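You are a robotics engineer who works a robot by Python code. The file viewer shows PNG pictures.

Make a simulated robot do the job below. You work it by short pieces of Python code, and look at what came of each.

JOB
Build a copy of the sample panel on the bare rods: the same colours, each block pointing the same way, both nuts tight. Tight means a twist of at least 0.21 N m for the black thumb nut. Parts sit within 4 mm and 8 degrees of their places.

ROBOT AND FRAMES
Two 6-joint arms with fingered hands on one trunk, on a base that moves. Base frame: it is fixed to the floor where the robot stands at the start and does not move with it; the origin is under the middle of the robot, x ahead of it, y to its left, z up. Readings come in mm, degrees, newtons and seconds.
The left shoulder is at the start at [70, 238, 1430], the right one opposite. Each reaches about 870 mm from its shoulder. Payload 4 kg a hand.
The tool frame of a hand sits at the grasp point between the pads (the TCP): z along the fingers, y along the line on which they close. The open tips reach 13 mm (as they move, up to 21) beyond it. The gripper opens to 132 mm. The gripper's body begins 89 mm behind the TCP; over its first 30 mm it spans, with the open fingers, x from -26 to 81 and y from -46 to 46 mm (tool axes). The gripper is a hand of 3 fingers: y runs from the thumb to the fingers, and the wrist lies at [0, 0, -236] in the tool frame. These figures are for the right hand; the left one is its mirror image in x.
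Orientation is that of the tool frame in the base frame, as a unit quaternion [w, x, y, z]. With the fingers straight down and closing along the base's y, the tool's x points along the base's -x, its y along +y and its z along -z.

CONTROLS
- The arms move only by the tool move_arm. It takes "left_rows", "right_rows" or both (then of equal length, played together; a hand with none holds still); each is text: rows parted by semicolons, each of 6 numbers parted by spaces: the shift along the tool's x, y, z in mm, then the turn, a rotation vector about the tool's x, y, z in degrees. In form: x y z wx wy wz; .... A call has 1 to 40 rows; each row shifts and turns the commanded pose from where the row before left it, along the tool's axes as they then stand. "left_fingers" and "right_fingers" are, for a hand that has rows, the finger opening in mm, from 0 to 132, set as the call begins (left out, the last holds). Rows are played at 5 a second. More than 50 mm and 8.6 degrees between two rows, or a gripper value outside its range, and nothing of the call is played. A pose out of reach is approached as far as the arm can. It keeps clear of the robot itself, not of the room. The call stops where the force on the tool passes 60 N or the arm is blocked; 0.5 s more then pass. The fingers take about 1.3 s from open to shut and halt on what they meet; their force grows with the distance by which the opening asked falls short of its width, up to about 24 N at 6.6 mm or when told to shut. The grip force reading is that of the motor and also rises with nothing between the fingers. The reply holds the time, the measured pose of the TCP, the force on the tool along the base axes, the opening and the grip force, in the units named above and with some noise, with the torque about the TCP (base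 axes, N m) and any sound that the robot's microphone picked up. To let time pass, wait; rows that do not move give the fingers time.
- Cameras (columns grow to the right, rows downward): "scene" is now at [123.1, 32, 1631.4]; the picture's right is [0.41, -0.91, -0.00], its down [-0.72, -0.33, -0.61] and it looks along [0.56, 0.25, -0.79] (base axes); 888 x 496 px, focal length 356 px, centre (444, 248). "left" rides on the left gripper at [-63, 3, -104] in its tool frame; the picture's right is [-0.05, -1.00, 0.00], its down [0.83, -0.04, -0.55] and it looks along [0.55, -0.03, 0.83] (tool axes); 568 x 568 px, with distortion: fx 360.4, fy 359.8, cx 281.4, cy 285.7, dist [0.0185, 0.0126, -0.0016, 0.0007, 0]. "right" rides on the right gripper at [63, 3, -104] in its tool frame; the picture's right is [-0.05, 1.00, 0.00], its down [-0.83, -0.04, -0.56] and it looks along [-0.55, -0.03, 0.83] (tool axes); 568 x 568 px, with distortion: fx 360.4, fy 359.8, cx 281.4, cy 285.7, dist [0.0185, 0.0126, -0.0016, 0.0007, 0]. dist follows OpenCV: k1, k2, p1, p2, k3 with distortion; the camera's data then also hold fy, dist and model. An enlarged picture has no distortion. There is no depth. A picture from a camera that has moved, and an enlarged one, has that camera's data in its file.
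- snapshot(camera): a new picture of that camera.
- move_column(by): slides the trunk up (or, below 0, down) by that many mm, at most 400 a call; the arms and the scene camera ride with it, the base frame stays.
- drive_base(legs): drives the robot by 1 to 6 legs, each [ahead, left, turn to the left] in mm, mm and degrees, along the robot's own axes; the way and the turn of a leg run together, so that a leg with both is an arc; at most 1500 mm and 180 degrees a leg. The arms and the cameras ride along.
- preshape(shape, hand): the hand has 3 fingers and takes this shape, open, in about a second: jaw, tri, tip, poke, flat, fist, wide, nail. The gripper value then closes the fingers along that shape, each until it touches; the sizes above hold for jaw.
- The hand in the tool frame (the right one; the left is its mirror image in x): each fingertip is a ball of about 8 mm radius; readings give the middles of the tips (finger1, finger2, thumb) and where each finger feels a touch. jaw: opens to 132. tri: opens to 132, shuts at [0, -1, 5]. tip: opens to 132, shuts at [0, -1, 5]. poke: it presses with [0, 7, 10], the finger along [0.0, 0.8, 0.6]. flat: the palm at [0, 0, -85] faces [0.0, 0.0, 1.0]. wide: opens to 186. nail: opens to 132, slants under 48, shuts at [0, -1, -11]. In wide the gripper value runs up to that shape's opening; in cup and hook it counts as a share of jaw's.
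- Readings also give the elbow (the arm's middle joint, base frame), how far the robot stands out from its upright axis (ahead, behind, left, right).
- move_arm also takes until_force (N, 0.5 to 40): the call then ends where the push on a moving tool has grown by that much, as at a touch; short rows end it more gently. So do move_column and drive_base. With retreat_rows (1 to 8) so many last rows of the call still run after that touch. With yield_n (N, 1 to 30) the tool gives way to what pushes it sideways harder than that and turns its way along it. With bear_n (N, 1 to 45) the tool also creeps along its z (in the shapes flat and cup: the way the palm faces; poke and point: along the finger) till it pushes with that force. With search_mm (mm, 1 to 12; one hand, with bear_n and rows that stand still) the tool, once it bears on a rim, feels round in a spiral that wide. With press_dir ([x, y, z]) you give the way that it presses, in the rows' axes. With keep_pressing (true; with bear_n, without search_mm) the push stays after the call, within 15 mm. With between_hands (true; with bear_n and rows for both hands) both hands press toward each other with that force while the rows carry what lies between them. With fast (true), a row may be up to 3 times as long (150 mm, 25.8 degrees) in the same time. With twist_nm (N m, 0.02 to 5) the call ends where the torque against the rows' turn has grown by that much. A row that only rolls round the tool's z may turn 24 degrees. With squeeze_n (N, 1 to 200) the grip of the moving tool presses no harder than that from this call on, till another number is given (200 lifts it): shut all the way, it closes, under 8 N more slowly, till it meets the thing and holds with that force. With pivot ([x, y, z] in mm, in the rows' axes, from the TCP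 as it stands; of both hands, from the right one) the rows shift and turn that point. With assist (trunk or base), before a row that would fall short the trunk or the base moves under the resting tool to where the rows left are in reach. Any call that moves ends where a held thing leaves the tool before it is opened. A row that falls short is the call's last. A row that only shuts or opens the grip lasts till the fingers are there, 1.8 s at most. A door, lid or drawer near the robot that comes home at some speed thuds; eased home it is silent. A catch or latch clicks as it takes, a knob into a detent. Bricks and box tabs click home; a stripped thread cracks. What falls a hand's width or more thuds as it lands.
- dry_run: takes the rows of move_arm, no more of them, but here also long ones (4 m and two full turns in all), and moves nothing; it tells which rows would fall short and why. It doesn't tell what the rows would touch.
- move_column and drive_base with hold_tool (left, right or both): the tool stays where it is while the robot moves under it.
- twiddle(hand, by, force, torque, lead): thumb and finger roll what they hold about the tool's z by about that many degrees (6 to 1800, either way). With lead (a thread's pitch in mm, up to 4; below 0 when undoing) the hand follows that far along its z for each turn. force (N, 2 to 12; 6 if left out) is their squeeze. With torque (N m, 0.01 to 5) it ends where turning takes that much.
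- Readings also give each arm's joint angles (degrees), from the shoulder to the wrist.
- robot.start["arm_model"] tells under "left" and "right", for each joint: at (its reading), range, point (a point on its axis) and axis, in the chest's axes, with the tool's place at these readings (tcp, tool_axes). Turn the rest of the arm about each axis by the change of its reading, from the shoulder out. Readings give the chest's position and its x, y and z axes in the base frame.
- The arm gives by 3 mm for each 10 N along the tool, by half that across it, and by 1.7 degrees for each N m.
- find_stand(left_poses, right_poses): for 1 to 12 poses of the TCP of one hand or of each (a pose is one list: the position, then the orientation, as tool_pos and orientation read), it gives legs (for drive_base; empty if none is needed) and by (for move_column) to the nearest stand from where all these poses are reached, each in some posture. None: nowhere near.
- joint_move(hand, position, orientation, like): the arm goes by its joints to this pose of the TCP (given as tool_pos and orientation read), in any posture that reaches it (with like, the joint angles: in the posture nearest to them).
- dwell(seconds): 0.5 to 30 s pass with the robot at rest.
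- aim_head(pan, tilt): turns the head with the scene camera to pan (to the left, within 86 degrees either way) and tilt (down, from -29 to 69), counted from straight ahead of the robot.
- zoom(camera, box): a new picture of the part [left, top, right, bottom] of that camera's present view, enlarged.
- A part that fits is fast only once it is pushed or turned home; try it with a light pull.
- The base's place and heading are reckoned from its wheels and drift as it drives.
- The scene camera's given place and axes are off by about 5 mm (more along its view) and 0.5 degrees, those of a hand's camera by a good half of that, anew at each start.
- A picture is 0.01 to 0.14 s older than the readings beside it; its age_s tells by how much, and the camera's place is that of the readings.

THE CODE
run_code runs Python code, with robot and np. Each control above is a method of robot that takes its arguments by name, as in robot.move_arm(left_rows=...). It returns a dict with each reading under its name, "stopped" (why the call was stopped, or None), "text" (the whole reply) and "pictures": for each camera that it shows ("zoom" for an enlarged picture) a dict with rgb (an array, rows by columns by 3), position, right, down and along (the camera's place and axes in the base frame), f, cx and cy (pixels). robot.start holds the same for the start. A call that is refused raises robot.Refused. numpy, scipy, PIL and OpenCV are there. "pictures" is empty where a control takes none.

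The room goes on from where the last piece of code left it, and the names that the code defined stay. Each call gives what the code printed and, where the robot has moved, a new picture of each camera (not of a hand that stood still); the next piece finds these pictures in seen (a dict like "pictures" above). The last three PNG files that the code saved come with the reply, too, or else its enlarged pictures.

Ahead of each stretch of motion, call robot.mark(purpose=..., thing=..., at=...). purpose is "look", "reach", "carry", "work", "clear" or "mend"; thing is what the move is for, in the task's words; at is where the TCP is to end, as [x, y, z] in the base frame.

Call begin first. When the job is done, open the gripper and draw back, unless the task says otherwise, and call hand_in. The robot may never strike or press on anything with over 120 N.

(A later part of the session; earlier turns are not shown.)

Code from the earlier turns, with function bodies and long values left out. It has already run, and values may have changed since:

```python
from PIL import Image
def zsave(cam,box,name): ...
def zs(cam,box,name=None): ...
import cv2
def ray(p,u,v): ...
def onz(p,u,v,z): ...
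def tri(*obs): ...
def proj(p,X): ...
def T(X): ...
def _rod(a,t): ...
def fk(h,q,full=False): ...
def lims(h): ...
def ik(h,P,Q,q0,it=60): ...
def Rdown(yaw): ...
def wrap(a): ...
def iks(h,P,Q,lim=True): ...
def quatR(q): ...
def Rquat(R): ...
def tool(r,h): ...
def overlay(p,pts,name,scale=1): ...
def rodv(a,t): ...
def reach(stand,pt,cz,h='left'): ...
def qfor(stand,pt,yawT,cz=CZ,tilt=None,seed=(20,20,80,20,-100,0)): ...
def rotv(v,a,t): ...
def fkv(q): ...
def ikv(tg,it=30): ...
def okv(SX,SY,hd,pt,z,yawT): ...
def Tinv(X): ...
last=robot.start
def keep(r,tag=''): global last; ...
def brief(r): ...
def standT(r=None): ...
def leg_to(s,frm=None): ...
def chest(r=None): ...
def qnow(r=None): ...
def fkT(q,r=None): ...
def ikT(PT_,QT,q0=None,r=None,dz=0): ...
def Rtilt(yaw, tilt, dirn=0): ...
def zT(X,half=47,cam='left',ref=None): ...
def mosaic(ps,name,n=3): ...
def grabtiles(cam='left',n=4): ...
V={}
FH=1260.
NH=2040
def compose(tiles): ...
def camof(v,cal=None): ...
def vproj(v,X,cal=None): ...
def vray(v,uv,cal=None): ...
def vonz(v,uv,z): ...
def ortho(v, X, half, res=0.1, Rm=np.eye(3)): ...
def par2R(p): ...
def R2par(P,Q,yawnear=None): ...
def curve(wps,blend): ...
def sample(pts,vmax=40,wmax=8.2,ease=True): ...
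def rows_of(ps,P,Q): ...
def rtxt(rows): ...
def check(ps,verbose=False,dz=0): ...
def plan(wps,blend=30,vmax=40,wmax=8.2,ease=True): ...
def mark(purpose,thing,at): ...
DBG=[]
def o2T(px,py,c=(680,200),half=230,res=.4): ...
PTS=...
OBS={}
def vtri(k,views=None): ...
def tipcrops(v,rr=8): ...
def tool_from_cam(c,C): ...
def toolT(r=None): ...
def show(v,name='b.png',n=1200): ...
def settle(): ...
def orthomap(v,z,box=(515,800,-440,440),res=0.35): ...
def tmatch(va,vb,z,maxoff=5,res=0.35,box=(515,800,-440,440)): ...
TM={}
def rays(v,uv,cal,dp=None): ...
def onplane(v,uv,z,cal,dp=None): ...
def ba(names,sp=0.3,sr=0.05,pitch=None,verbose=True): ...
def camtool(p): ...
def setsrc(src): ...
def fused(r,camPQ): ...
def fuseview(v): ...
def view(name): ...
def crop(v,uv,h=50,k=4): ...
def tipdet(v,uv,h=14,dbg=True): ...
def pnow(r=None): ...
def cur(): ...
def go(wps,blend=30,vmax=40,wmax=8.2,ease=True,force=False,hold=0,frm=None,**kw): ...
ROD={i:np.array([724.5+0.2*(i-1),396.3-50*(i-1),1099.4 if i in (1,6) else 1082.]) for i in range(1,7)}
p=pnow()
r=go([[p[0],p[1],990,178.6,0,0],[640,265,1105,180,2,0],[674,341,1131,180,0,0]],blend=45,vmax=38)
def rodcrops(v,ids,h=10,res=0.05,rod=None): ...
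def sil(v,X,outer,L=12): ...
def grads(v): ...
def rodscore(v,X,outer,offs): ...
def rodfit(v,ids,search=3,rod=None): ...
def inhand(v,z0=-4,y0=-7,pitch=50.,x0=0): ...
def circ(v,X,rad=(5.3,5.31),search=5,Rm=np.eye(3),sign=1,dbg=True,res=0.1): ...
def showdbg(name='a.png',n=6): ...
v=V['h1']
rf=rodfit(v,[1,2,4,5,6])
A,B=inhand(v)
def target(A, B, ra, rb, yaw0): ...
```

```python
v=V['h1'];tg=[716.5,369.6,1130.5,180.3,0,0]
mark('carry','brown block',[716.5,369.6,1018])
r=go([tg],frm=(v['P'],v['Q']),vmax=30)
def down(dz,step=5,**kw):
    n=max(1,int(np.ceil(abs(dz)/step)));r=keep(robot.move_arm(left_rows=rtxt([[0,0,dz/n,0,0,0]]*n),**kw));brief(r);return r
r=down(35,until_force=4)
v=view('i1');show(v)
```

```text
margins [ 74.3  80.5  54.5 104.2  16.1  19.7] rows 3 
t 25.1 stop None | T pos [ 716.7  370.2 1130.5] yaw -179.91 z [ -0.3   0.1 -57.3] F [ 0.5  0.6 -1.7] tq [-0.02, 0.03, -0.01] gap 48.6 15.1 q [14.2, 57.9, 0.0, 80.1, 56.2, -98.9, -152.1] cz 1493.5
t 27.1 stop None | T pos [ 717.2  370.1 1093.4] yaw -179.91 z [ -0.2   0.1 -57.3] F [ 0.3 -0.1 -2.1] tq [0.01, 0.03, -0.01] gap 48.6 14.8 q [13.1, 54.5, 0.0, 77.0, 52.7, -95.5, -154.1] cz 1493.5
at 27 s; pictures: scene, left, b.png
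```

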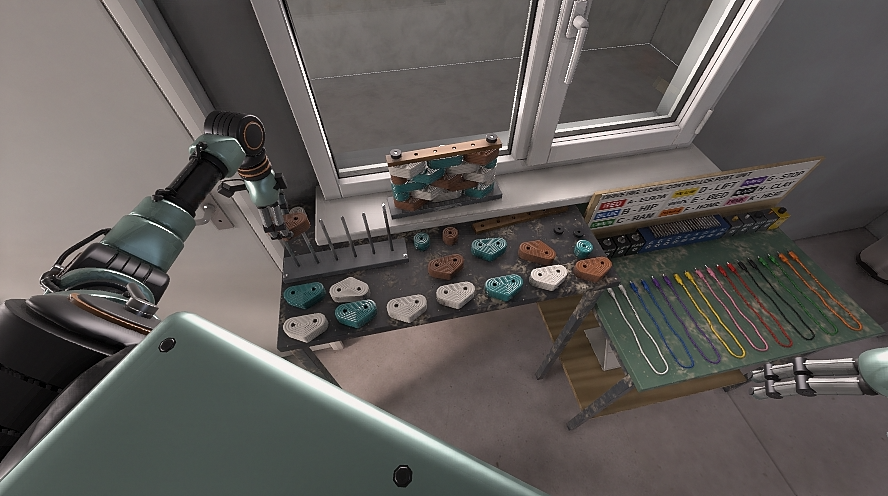

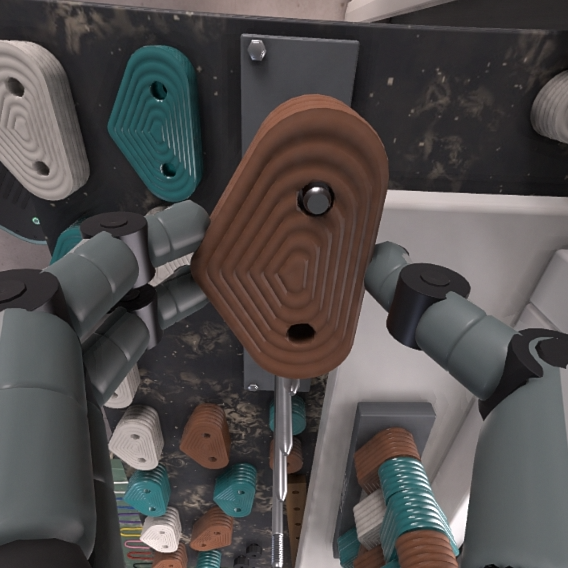

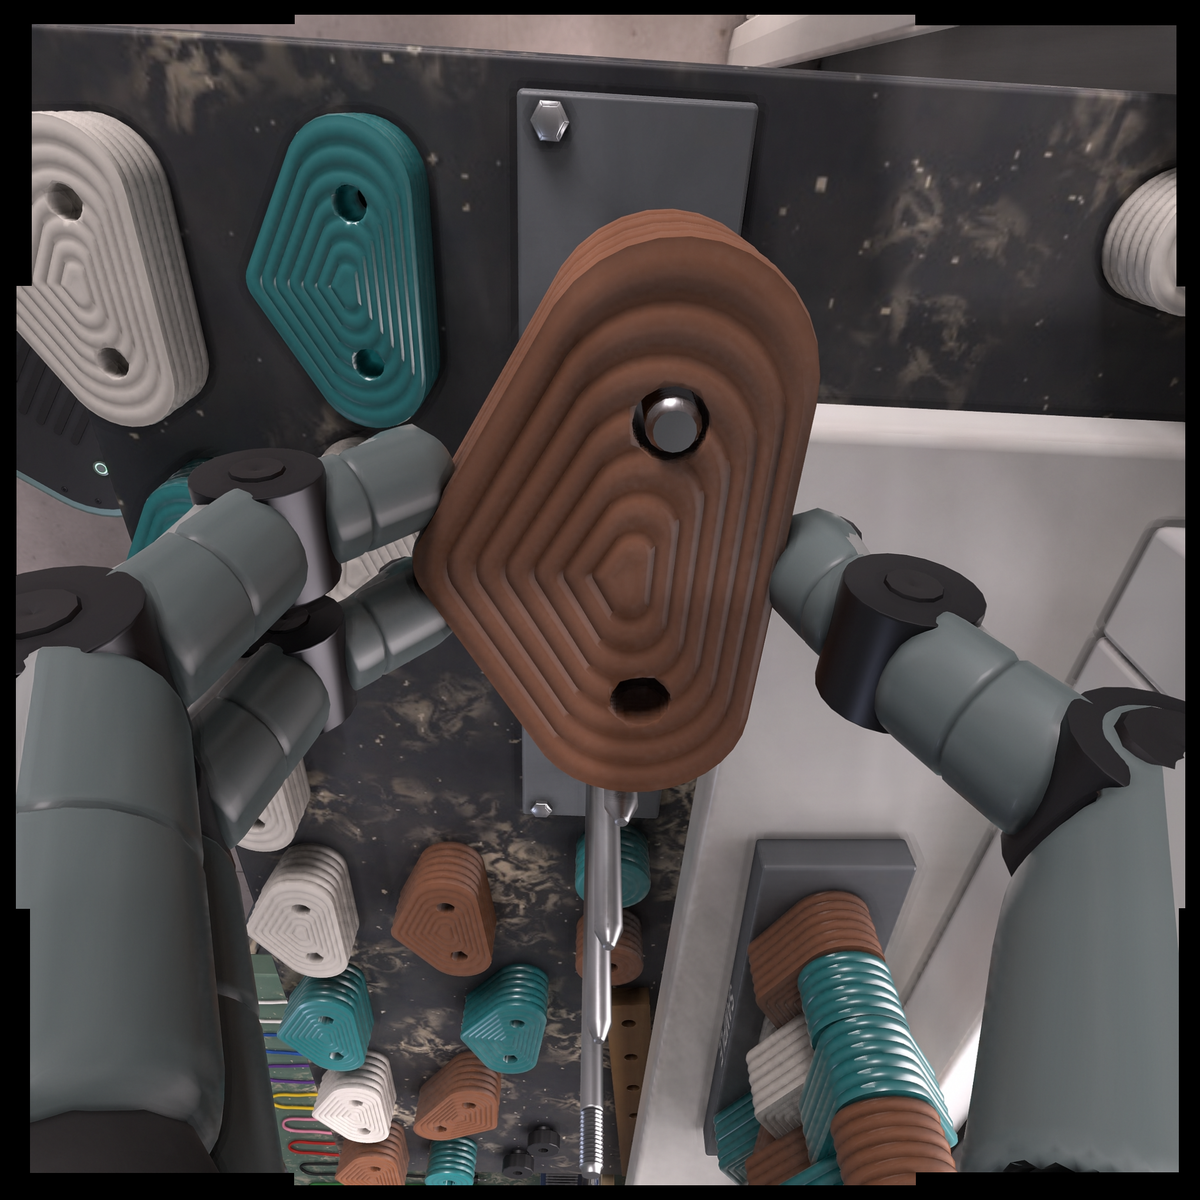

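```python
r=down(56,step=19)
r=down(19,step=5,until_force=3)
print(pnow())
v=view('j1');show(v,n=900)
```

```text
t 28.6 stop None | T pos [ 718.2  371.6 1038.4] yaw -179.91 z [ -0.2   0.1 -57.3] F [ 0.9 -0.2 -2.3] tq [-0.01, -0.02, 0.03] gap 48.6 14.8 q [13.8, 48.7, 0.0, 69.6, 46.7, -90.1, -158.7] cz 1493.5
t 29.8 stop None | T pos [ 717.9  370.3 1020.1] yaw -179.91 z [ -0.2   0.1 -57.3] F [-0.1 -0.4 -1.4] tq [0.01, -0.05, 0.06] gap 48.8 15.2 q [14.2, 46.9, 0.0, 67.1, 45.0, -88.3, -160.1] cz 1493.5
[ 717.   371.  1020.1  180.1   -0.2    0.1]
at 30 s; pictures: scene, left, b.png
```

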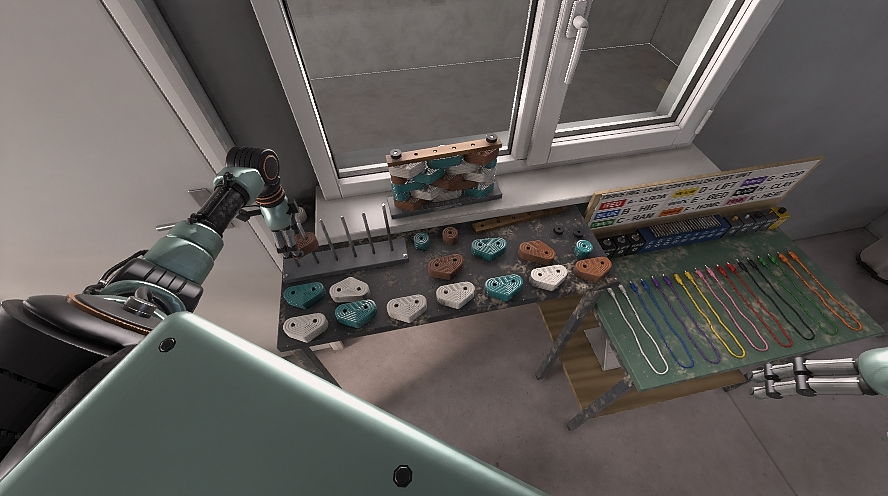

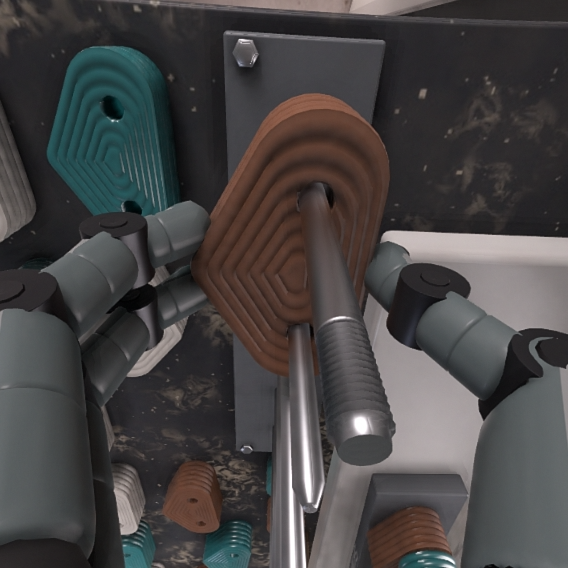

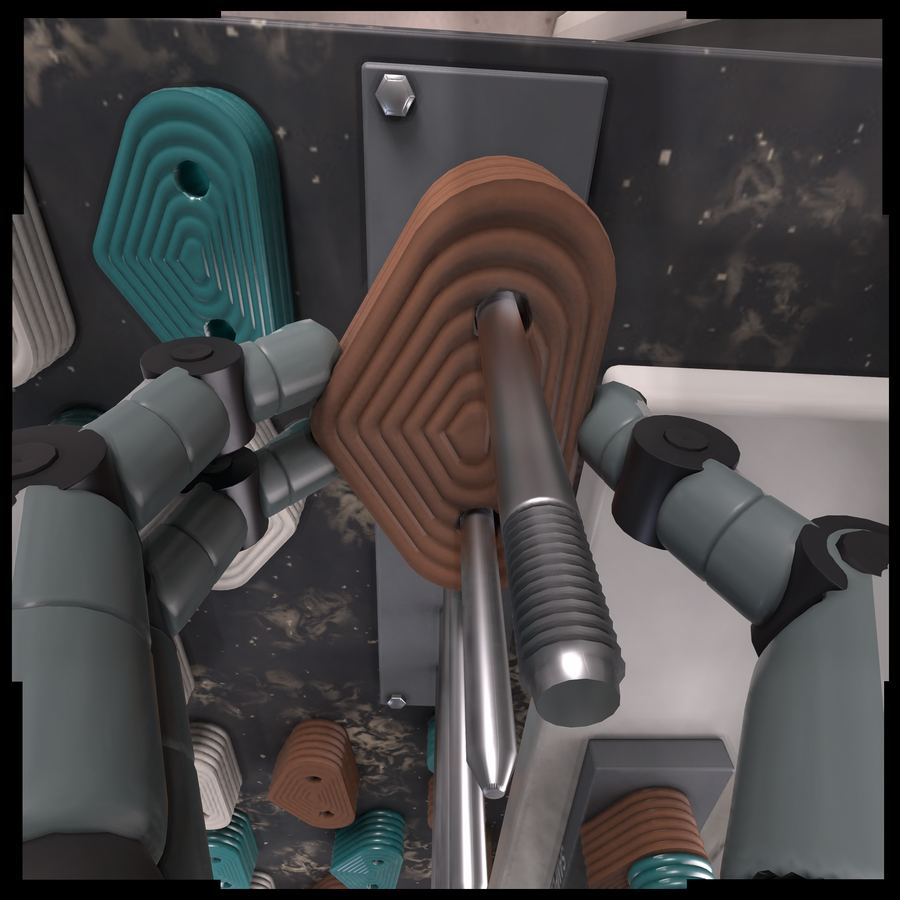

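```python
r=down(6.5,step=4,until_force=3)
def fingers(w,n=1,**kw):
    r=keep(robot.move_arm(left_rows='; '.join(['0 0 0 0 0 0']*n),left_fingers=w,**kw));brief(r)
    for ln in r['text'].split('\n'):
        if any(w_ in ln.lower() for w_ in ('sound','heard','short','thud','click','touch')): print('   !!',ln)
    return r
mark('clear','brown block',[716,370,1125])
r=fingers(60,2);print(r['text'][:400])
v=view('k1');show(v,n=900)
```

```text
t 30.5 stop None | T pos [ 718.2  368.9 1013.3] yaw -179.91 z [ -0.2   0.1 -57.3] F [ 0.3 -0.1 -1.4] tq [0.04, 0.02, 0.03] gap 48.8 15.1 q [14.4, 46.2, 0.0, 66.2, 44.3, -87.6, -160.5] cz 1493.5
t 31.7 stop None | T pos [ 717.5  370.3 1014.3] yaw -179.75 z [ -0.    0.3 -57.3] F [ 0.5  1.5 -0.4] tq [0.02, 0.0, 0.03] gap 58.9 0.1 q [14.4, 46.2, 0.0, 66.1, 44.3, -87.5, -160.6] cz 1493.5
time: 31.7
left_tool_pos: [550.7, 590.5, 1014.3]
left_orientation: [-0.001, 0.819, -0.574, -0.002]
left_ft_force: [0.0, 1.6, -0.4]
left_mean force: [-0.02, -0.03, -0.77]
left_torque: [0.02, 0.0, 0.03]
left_finger_gap: 58.9
left_grip_force: 0.1
left_shape: jaw
left_fingertips: [[-11.7, 37.1, 5.8], [11.9, 36.8, 4.8], [-0.2, -39.2, 3.8]]
left_joint angles: [14.4, 46.2, 0.0, 66.1, 44.3, -87.5, -160.6]
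at 32 s; pictures: scene, left, b.png
```

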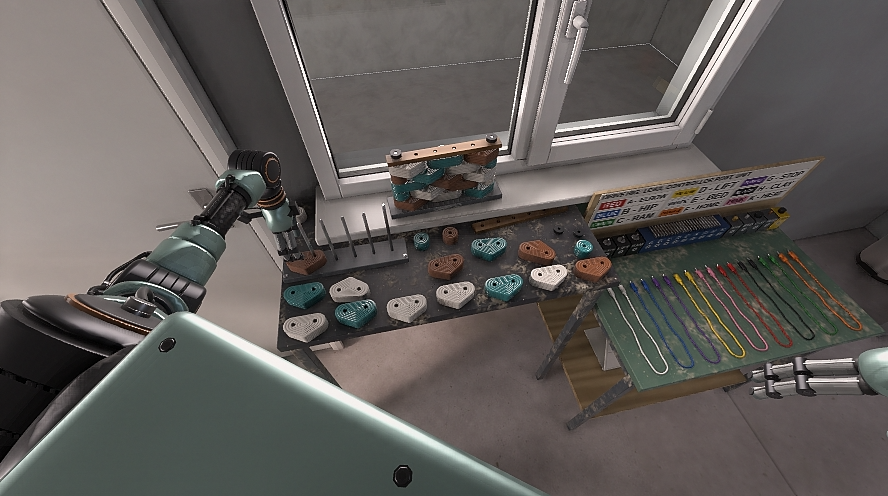

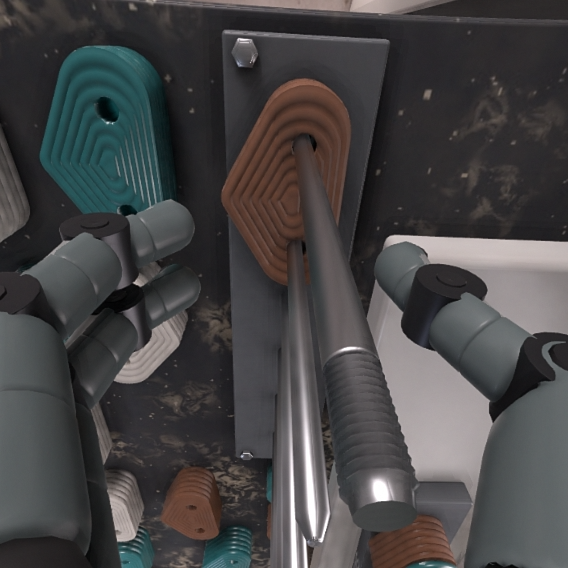

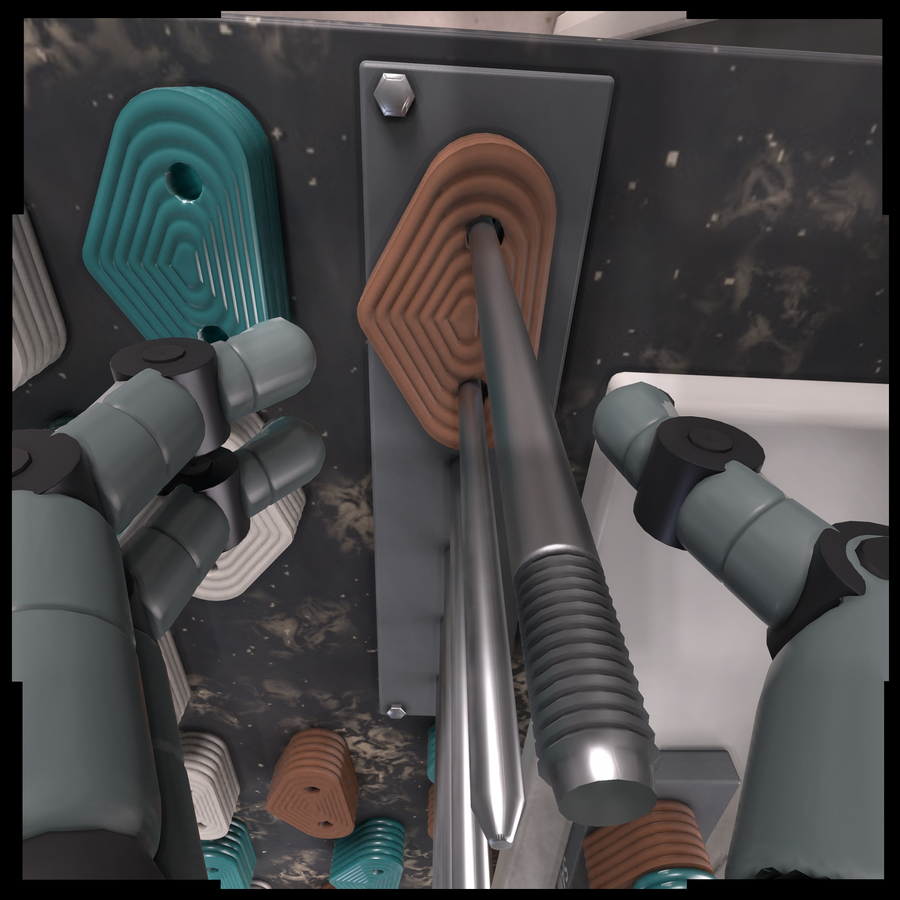

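```python
v=V['k1']
def ontoolx(v,uv,x):
    c,d=vray(v,np.array(uv,float));c=v['Q'].T@(c-v['P']);d=v['Q'].T@d;return c+d*(x-c[0])/d[0]
k=NH/900
print('thumb knuckle',ontoolx(v,[708*k,438*k],-9.5),'edge',ontoolx(v,[764*k,455*k],-9.5),ontoolx(v,[657*k,440*k],-9.5),'2nd',ontoolx(v,[880*k,550*k],-11))
print('finger knuckle',ontoolx(v,[163*k,354*k],-21),'edge',ontoolx(v,[110*k,362*k],-21),'2nd',ontoolx(v,[20*k,455*k],-22))
v=V['v1'];fuseview(v)
for k in ('W5','T2'):
    a,b=[vonz(v,circ(v,PTS[k+s]*[1,1,0]+[0,0,932.5])[0],932.5) for s in 'ab'];print(k,(a+b)/2,np.linalg.norm(a-b).round(2),np.degrees(np.arctan2(*(b-a)[1::-1])).round(2))
DBG.clear()
Image.fromarray(ortho(v,[610,265,932.5],100,0.2)).save('a.png')
```

```text
thumb knuckle [ -9.5 -47.  -15.5] edge [ -9.5 -55.2 -20.5] [ -9.5 -36.9 -17. ] 2nd [-11.  -58.8 -45.9]
finger knuckle [-21.   50.2 -14.8] edge [-21.   57.  -18.8] 2nd [-22.   53.4 -46.9]
W5 [615.  266.4 932.5] 50.15 -98.89
T2 [556.7 253.8 932.5] 50.1 -89.71
at 32 s; pictures: a.png
```

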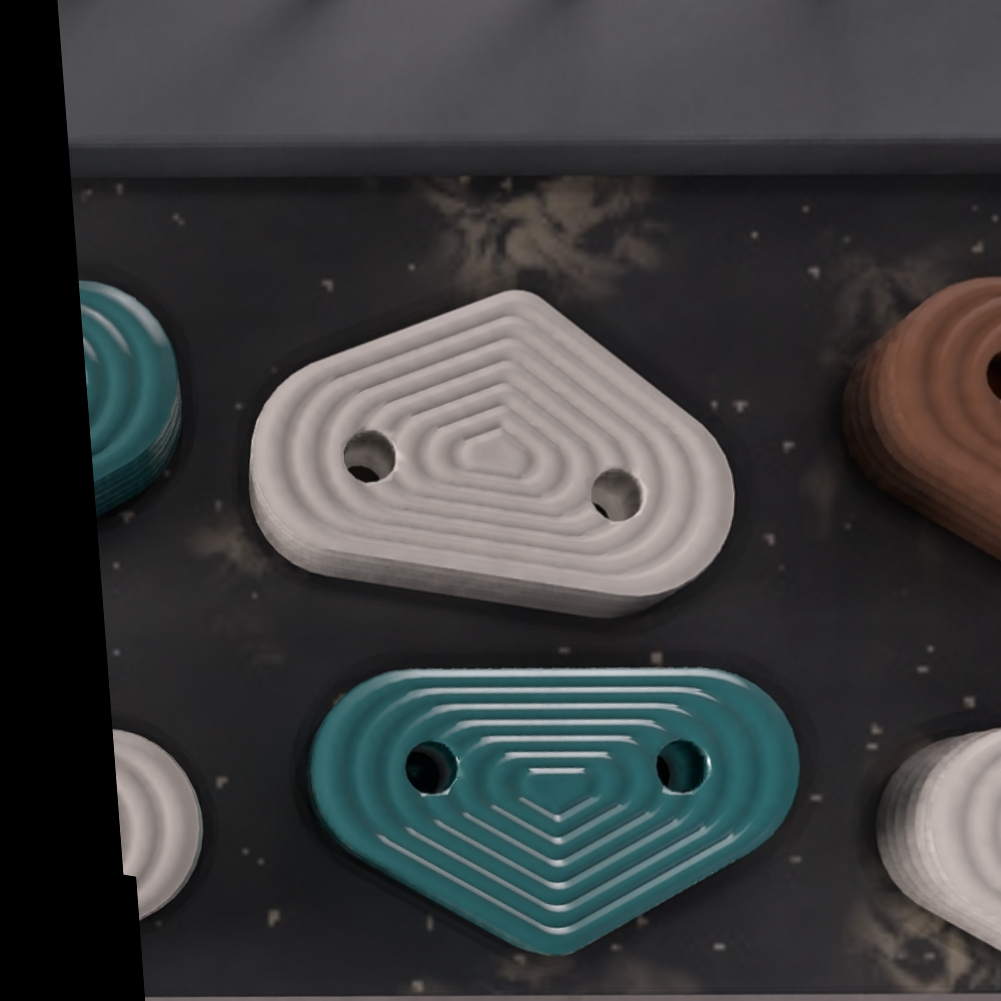

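```python
p=pnow()
mark('clear','brown block',[p[0],p[1],1120])
def grasp_pose(c,yaw,off=7.8,z=928.5,xo=0.0):
    Q=Rdown(yaw);P=np.array([c[0],c[1],0])+Q[:,1]*off-Q[:,0]*xo;return [P[0],P[1],z,yaw,0,0]
g=grasp_pose([615,266.4],351.1,9.8,965)
mark('reach','white block',g)
r=go([[p[0],p[1],1128,180,0,0],[665,330,1125,205,0,0],[625,272,1010,330,0,0],g],blend=[18,40,30],vmax=38,left_fingers=56)
print(r['left_fingertips'])
v=view('v4');show(v,n=1000)
def blockfit(v,c,yaw,z=932.5,search=5):
    Q=Rdown(yaw);pts=[circ(v,np.array([c[0],c[1],z])+s*25*Q[:,0],search=search)[3] for s in (-1,1)]
    a,b=pts;d=b-a;yw=yaw+wrap(np.degrees(np.arctan2(d[1],d[0])-np.arctan2(Q[1,0],Q[0,0])))
    print('block',(a+b)/2,'pitch %.2f yaw %.2f'%(np.linalg.norm(d),yw));return (a+b)/2,yw,np.linalg.norm(d)
c,yw,pt=blockfit(v,[615,266.4],351.1,search=6);showdbg();print(R2par(v['P'],v['Q']))
```

```text
margins [ 69.9  55.4  49.5 105.2  16.7  12.8] rows 25 
t 37.8 stop None | T pos [625.2 265.9 964.3] yaw -8.83 z [ -0.4  -0.2 -57.3] F [-0.1  0.1 -0.3] tq [0.04, 0.02, 0.0] gap 55.7 0.2 q [4.9, 32.6, 0.0, 84.1, 32.8, -90.0, 24.3] cz 1494.9
[[-12.4, 36.0, 5.4], [11.8, 35.0, 4.9], [0.2, -36.7, 4.4]]
block [614.5 262.9 932.5] pitch 50.25 yaw 351.14
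[626.3 264.8 964.9 351.2  -0.3  -0.2]
at 38 s; pictures: scene, left, b.png, a.png
```

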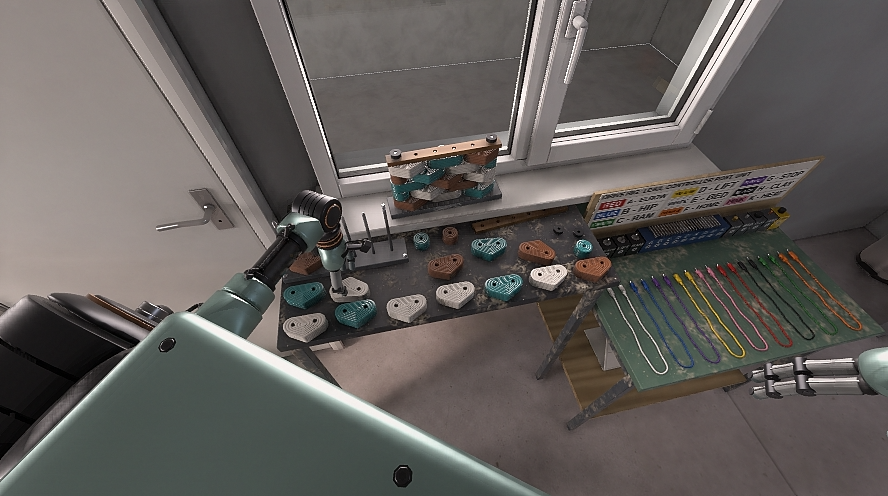

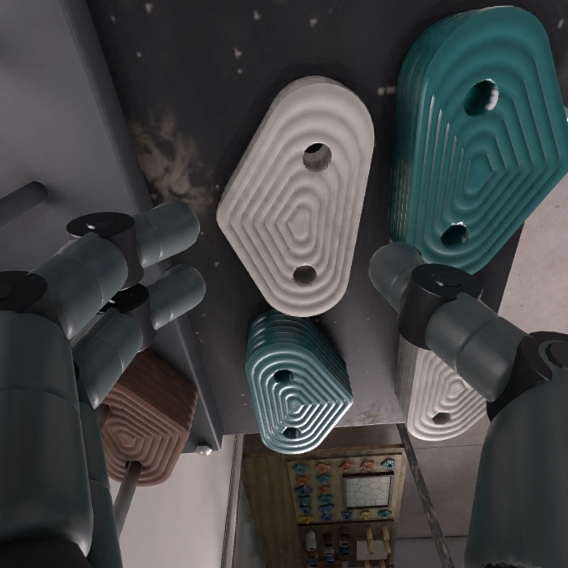

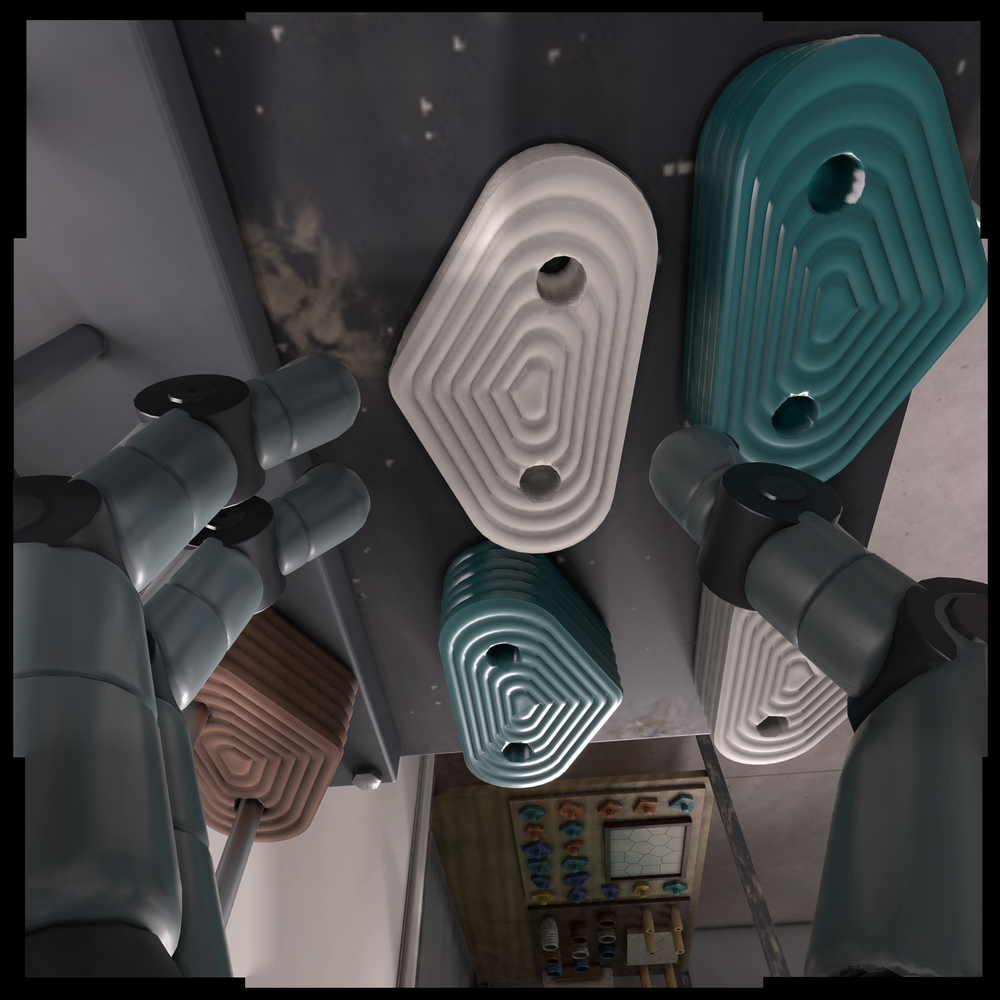

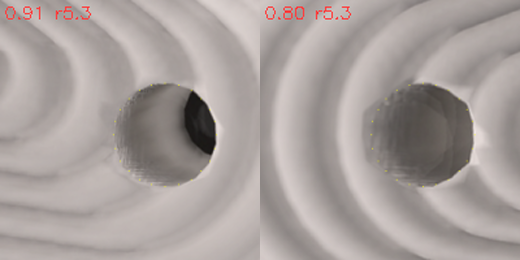

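```python
def addholes(n,keys,z=932.5,search=4):
    for k in keys: OBS[n,k]=circ(V[n],np.r_[PTS[k][:2],z],search=search)[0]
for k,c_ in {'T1':(637.8,375.2),'W1':(548,373)}.items():
    PTS[k+'a']=np.array([c_[0],c_[1]+25,0]);PTS[k+'b']=np.array([c_[0],c_[1]-25,0])
for k in ['W5a','W5b','T2a','T2b','B1a','B1b','W2a','W2b','B2a','B2b','W3a','W3b']: PTS[k]=vonz(V['v1'],OBS['v1',k],932.5)
addholes('v1',['W5a','W5b','T2a','T2b','B1a','B1b','W2a','W2b','B2a','B2b','W3a','W3b']);addholes('v2',['T2b','B1a','B1b','B2a','B2b','W3a','W3b']);addholes('v3',['B1a','B1b']);OBS.pop(('v2','W5b'))
DBG.clear()
addholes('v4',['W5a','W5b','T2a','T2b','T1a','T1b'],search=6);addholes('h1',['T1a','T1b','W1a','W1b'],search=6);addholes('i1',['T1a','T1b','W1a','W1b'],search=6)
showdbg(n=7)
for a,b in (('v1','v4'),('v2','v4'),('h1','i1'),('i1','k1'),('k1','v4'),('v1','h1')):
    TM[a,b]=tmatch(V[a],V[b],903.5,6,box=(505,900,-100,445));d=np.array([m[3]-m[2] for m in TM[a,b]])
    print(a,b,len(d),*( (np.median(d,0),d.std(0)) if len(d) else ()))
    if len(d): TM[a,b]=[m for m,e in zip(TM[a,b],d) if np.linalg.norm(e-np.median(d,0))<1.5]
x=ba(['v1','v2','v3','g1','h1','i1','k1','v4'],0.6,0.1,50)
```

```text
v1 v4 11 [-0.4 -3.7  0. ] [0.5 2.6 0. ]
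v2 v4 15 [ 0.1 -3.9  0. ] [1.  1.3 0. ]
h1 i1 61 [-0.2 -0.3  0. ] [0.4 0.8 0. ]
i1 k1 88 [ 0.4 -0.2  0. ] [0.2 0.4 0. ]
k1 v4 9 [-1.2 -3.   0. ] [0.2 0.2 0. ]
v1 h1 23 [ 0.4 -0.2  0. ] [0.2 0.1 0. ]
cal [-2.41, 0.56, 3.2, -0.09, 0.15, 0.28] +- [0.43, 1.21, 1.82, 0.06, 0.09, 0.12] zt,zb [902.2 931.5] [2.1 2.1] rms 0.84
   v1 [0.23, 0.24, -0.24, -0.04, 0.06, -0.02]
   v2 [0.36, -0.11, 0.67, 0.09, -0.05, 0.02]
   v3 [-0.25, -0.34, 0.0, -0.02, 0.05, -0.04]
   g1 [0.01, -0.01, -0.02, -0.02, -0.03, -0.04]
   h1 [-0.19, 0.14, 0.01, 0.02, -0.01, 0.03]
   i1 [-0.09, -0.01, 0.02, 0.03, -0.04, 0.02]
   k1 [-0.06, 0.02, -0.33, -0.03, 0.0, -0.02]
   v4 [0.03, 0.04, 0.05, 0.02, 0.01, 0.03]
at 38 s; pictures: a.png
```

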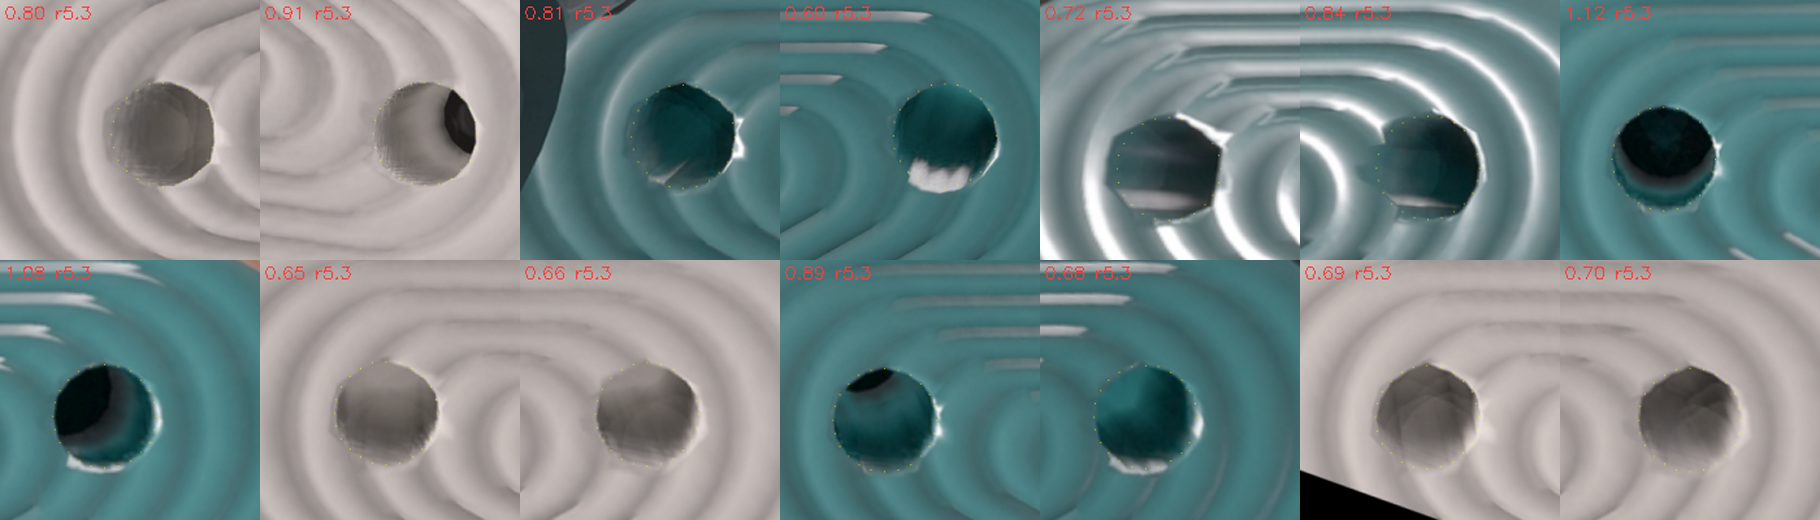

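```python
CAL=x[:6].copy();ZT,ZB=902.2,931.5
for i in ROD: ROD[i]=ROD[i]+[-0.2,-1.7,-1.1]
for n,ids in (('v1',[3,4,5,6]),('h1',[1,2,4,5]),('i1',[1,3,4,5]),('j1',[1,2]),('k1',[1,2])):
    print(n);rodfit(V[n],ids)
showdbg(n=8)
v=V['v4'];c,yw,pt=blockfit(v,[614.7,264.7],351.1,ZB);DBG.clear()
g=grasp_pose(c,yw,9.6,ZB-3.5,0.2);print(g)
mark('reach','white block',g)
r=go([g],frm=(v['P'],v['Q']),vmax=10,until_force=4)
print(r.get('left_touch'))
```

```text
v1
rod 3 [ 724.6  294.2 1080.9] d [-0.05, -0.4] score 0.45
rod 4 [ 724.7  243.9 1080.9] d [-0.2, -0.7] score 0.51
rod 5 [ 724.8  193.8 1080.9] d [-0.3, -0.85] score 0.29
rod 6 [ 724.1  144.2 1098.3] d [-1.2, -0.45] score 0.44
h1
rod 1 [ 723.6  394.  1098.3] d [-0.7, -0.6] score 0.41
rod 2 [ 724.1  343.8 1080.9] d [-0.45, -0.85] score 0.28
rod 4 [ 723.9  244.1 1080.9] d [-1.05, -0.55] score 0.26
rod 5 [ 723.8  193.6 1080.9] d [-1.25, -1.0] score 0.40
i1
rod 1 [ 723.6  394.5 1098.3] d [-0.7, -0.1] score 0.53
rod 3 [ 723.9  293.6 1080.9] d [-0.8, -1.05] score 0.39
rod 4 [ 723.9  243.7 1080.9] d [-1.05, -0.95] score 0.42
rod 5 [ 723.8  193.5 1080.9] d [-1.3, -1.15] score 0.35
j1
rod 1 [ 723.5  395.7 1098.3] d [-0.85, 1.1] score 0.29
rod 2 [ 723.7  344.6 1080.9] d [-0.8, 0.0] score 0.44
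k1
rod 1 [ 723.8  394.2 1098.3] d [-0.5, -0.45] score 0.21
rod 2 [ 723.9  342.8 1080.9] d [-0.55, -1.85] score 0.45
block [615.2 264.6 931.5] pitch 49.92 yaw 350.91
[np.float64(624.6729051779434), np.float64(262.83620662021576), 928.0, np.float64(350.9121704169554), 0, 0]
margins [ 71.4  51.8  61.4 132.1  25.8 148.5] rows 5 
t 40.4 stop None | T pos [622.6 261.8 927.7] yaw -9.24 z [  0.    0.2 -57.3] F [ 0.2 -0.9  0.3] tq [-0.03, 0.02, 0.01] gap 55.1 0.0 q [5.4, 29.1, 0.0, 78.3, 28.9, -85.1, 21.2] cz 1494.9
[None, None, [-2.1, -48.2, -1.5]]
at 40 s; pictures: scene, left
```

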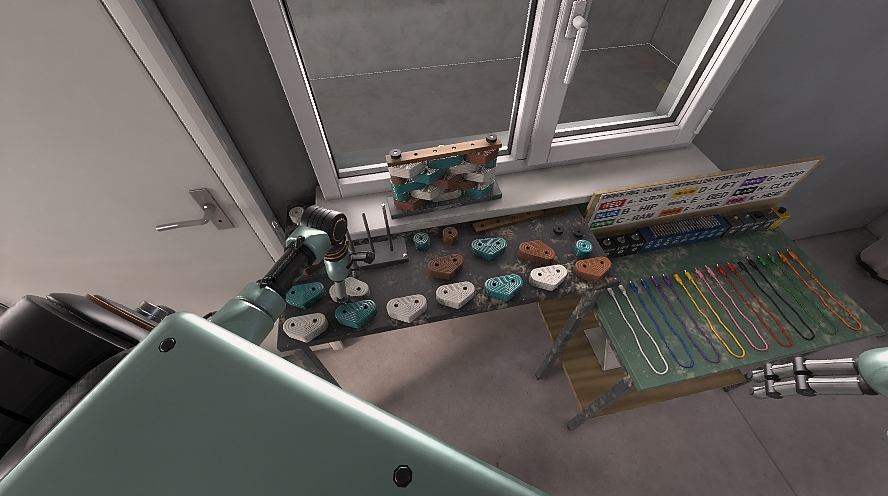

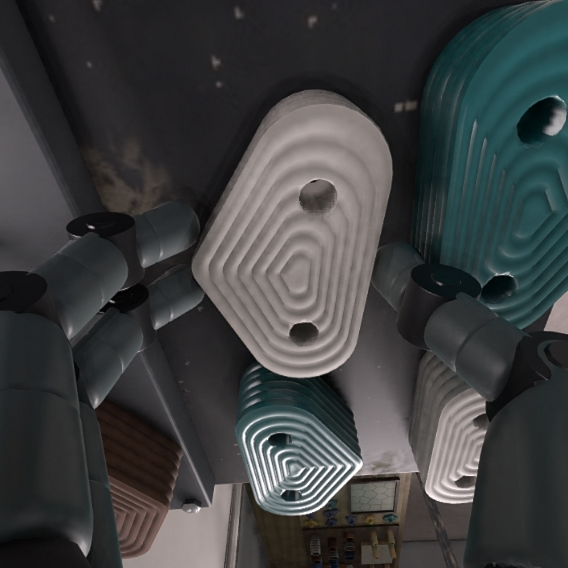

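```python
ROD={i:np.array([724.0,394.0-50*(i-1),1098.3 if i in (1,6) else 1080.9]) for i in range(1,7)}
r=fingers(35,1,squeeze_n=15)
v=view('g2');A,B=inhand(v,x0=0.4)
p=pnow()
mark('carry','white block',[731.8,269,996])
r=go([[p[0],p[1],1000,p[3],0,0],[642,290,1105,358,2,0],[676,302,1113,360,0,0]],blend=[45,20],vmax=38)
v=view('h2');show(v,n=1000);A2,B2=inhand(v,x0=0.4);rf=rodfit(v,[3,4]);showdbg()
print(R2par(v['P'],v['Q']),target(A,B,rf[3],rf[4],360),target(A2,B2,rf[3],rf[4],360))
```

```text
t 42.2 stop None | T pos [624.8 262.2 928.4] yaw -9.24 z [  0.    0.2 -57.3] F [ 0.2  0.6 -0.6] tq [-0.03, 0.0, -0.04] gap 48.8 15.1 q [5.6, 29.0, 0.0, 78.1, 28.8, -85.1, 21.2] cz 1494.9
   !! left_touch: [[-9.1, 26.6, 5.9], [8.8, 26.9, 5.3], [0.4, -27.4, 3.5]]
holes in hand [-25.   -7.4  -3.8] [25.  -7.7 -3.8]
margins [ 70.4  53.4  44.9 113.3  12.3 132.3] rows 7 
t 44.2 stop None | T pos [ 674.9  302.9 1113.6] yaw 0.09 z [  0.1   0.1 -57.3] F [ 0.1  1.  -2.3] tq [0.0, -0.04, 0.02] gap 48.7 14.7 q [11.5, 50.7, 0.0, 91.8, 50.8, -102.3, 37.7] cz 1494.9
holes in hand [-25.   -7.3  -3.8] [25.  -7.5 -3.8]
rod 3 [ 724.   294.8 1080.9] d [0.05, 0.8] score 0.60
rod 4 [ 724.   244.5 1080.9] d [0.05, 0.45] score 0.39
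[ 675.3  302.9 1114.4  360.1    0.2    0.1] (np.float64(731.5990664567394), np.float64(269.61752488096135), np.float64(359.712949398097)) (np.float64(731.4487696280326), np.float64(269.61827787108507), np.float64(359.7129493980969))
at 44 s; pictures: scene, left, b.png, a.png
```

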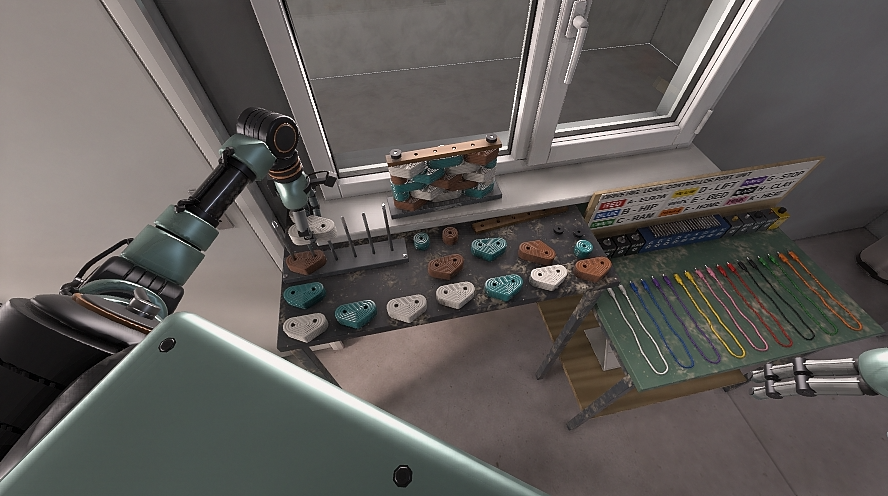

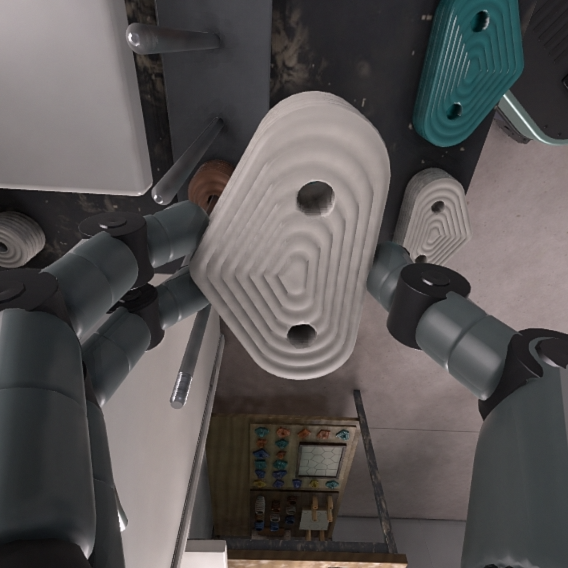

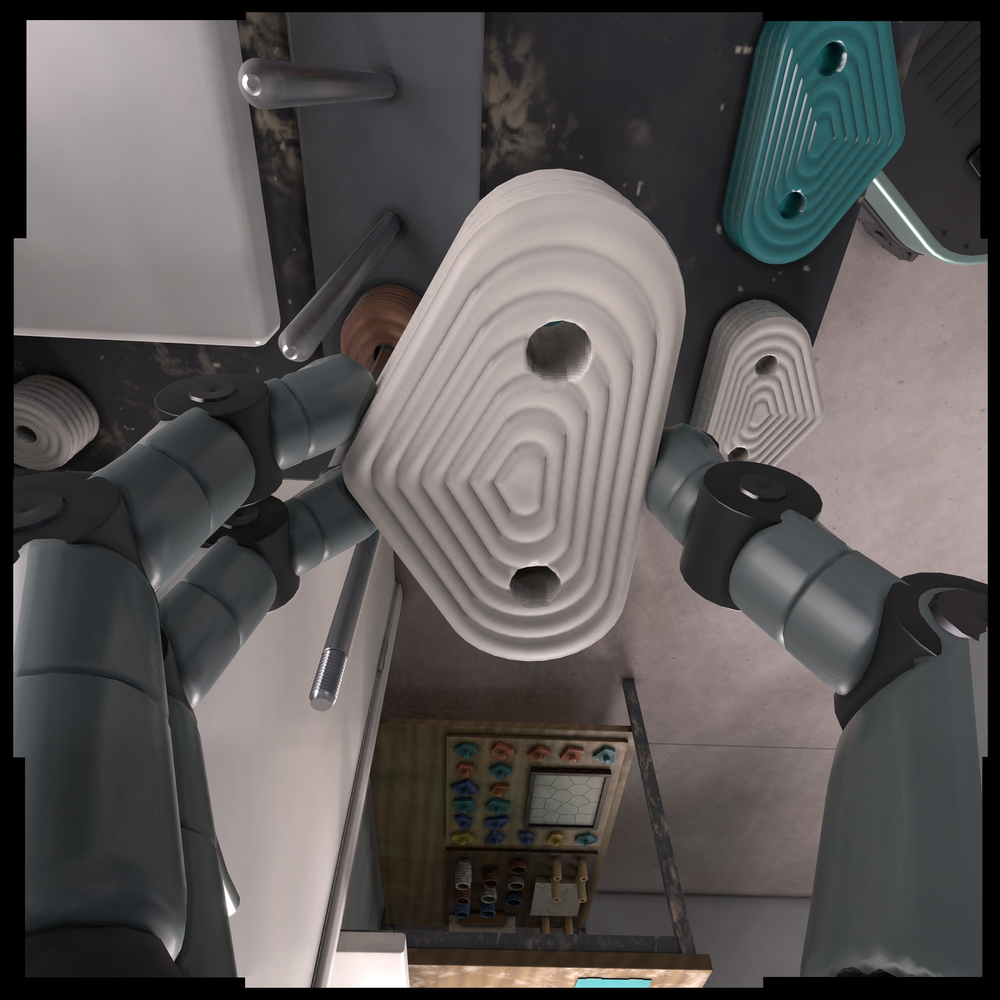

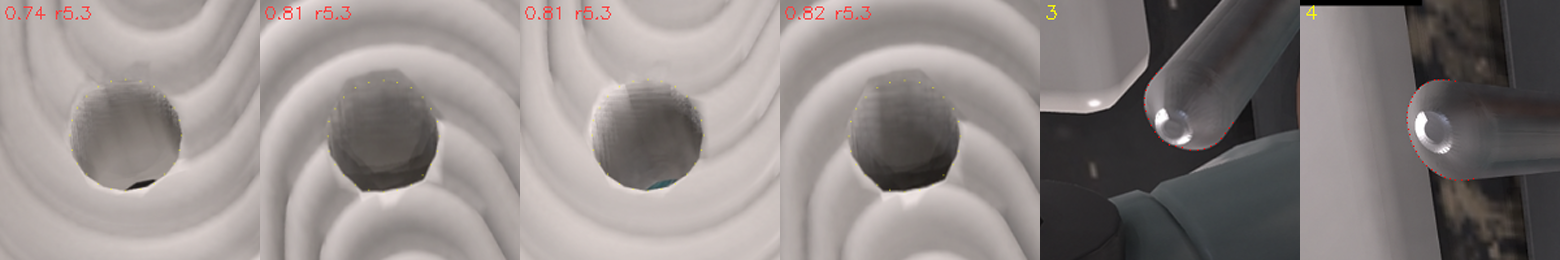

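```python
def thread(v,tg,ids,thing,zrel,guard_end=8,zb=25.5):
    top=max(ROD[i][2] for i in ids);low=min(ROD[i][2] for i in ids)
    z0=top+zb+5;z1=low+zb-10
    mark('carry',thing,[tg[0],tg[1],zrel])
    r=go([[tg[0],tg[1],z0,tg[2],0,0]],frm=(v['P'],v['Q']),vmax=30)
    if r['stopped']: return r
    r=down(z0-z1,until_force=4)
    if r['stopped']: return r
    if z1-zrel>guard_end+1:
        r=down(z1-zrel-guard_end,step=19)
        if r['stopped']: return r
        r=down(guard_end,step=4,until_force=3)
    else: r=down(z1-zrel,step=4,until_force=3)
    return r
r=thread(V['h2'],(731.5,269.5,359.8),[3,4],'white block',997)
if not r['stopped']:
    mark('clear','white block',[731,269,1110]);r=fingers(60,2)
```

```text
margins [ 81.3  61.1  55.8 117.1   9.4 137.1] rows 4 
t 45.5 stop None | T pos [ 732.6  269.7 1109.8] yaw -0.32 z [ -0.2  -0.1 -57.3] F [ 0.6  1.  -1.3] tq [0.0, -0.03, 0.02] gap 48.7 14.6 q [28.4, 38.5, 0.0, 73.9, 34.7, -105.4, 25.6] cz 1494.8
t 46.5 stop None | T pos [ 732.5  268.9 1094.4] yaw -0.32 z [ -0.2  -0.1 -57.3] F [-0.2  0.5 -0.9] tq [0.02, -0.02, 0.02] gap 48.7 15.0 q [27.8, 37.6, 0.0, 72.6, 33.9, -103.4, 25.0] cz 1494.8
t 47.9 stop None | T pos [ 730.2  268.5 1002.5] yaw -0.32 z [ -0.2   0.  -57.3] F [ 0.2  1.3 -2.3] tq [-0.01, 0.0, 0.0] gap 48.7 14.9 q [26.3, 32.5, 0.0, 60.2, 28.9, -90.5, 20.4] cz 1494.8
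t 48.7 stop None | T pos [729.6 270.  995.9] yaw -0.32 z [ -0.1  -0.1 -57.3] F [-0.  -0.1 -2.1] tq [0.02, -0.01, 0.0] gap 48.7 14.5 q [26.3, 32.1, 0.0, 59.0, 28.6, -89.2, 20.0] cz 1494.8
t 49.9 stop None | T pos [729.9 269.9 995.7] yaw -0.32 z [ -0.2   0.  -57.3] F [ 0.6 -0.  -0.2] tq [0.0, 0.01, 0.0] gap 59.5 0.0 q [26.5, 32.0, 0.0, 58.7, 28.4, -89.2, 19.9] cz 1494.8
at 50 s; pictures: scene, left
```

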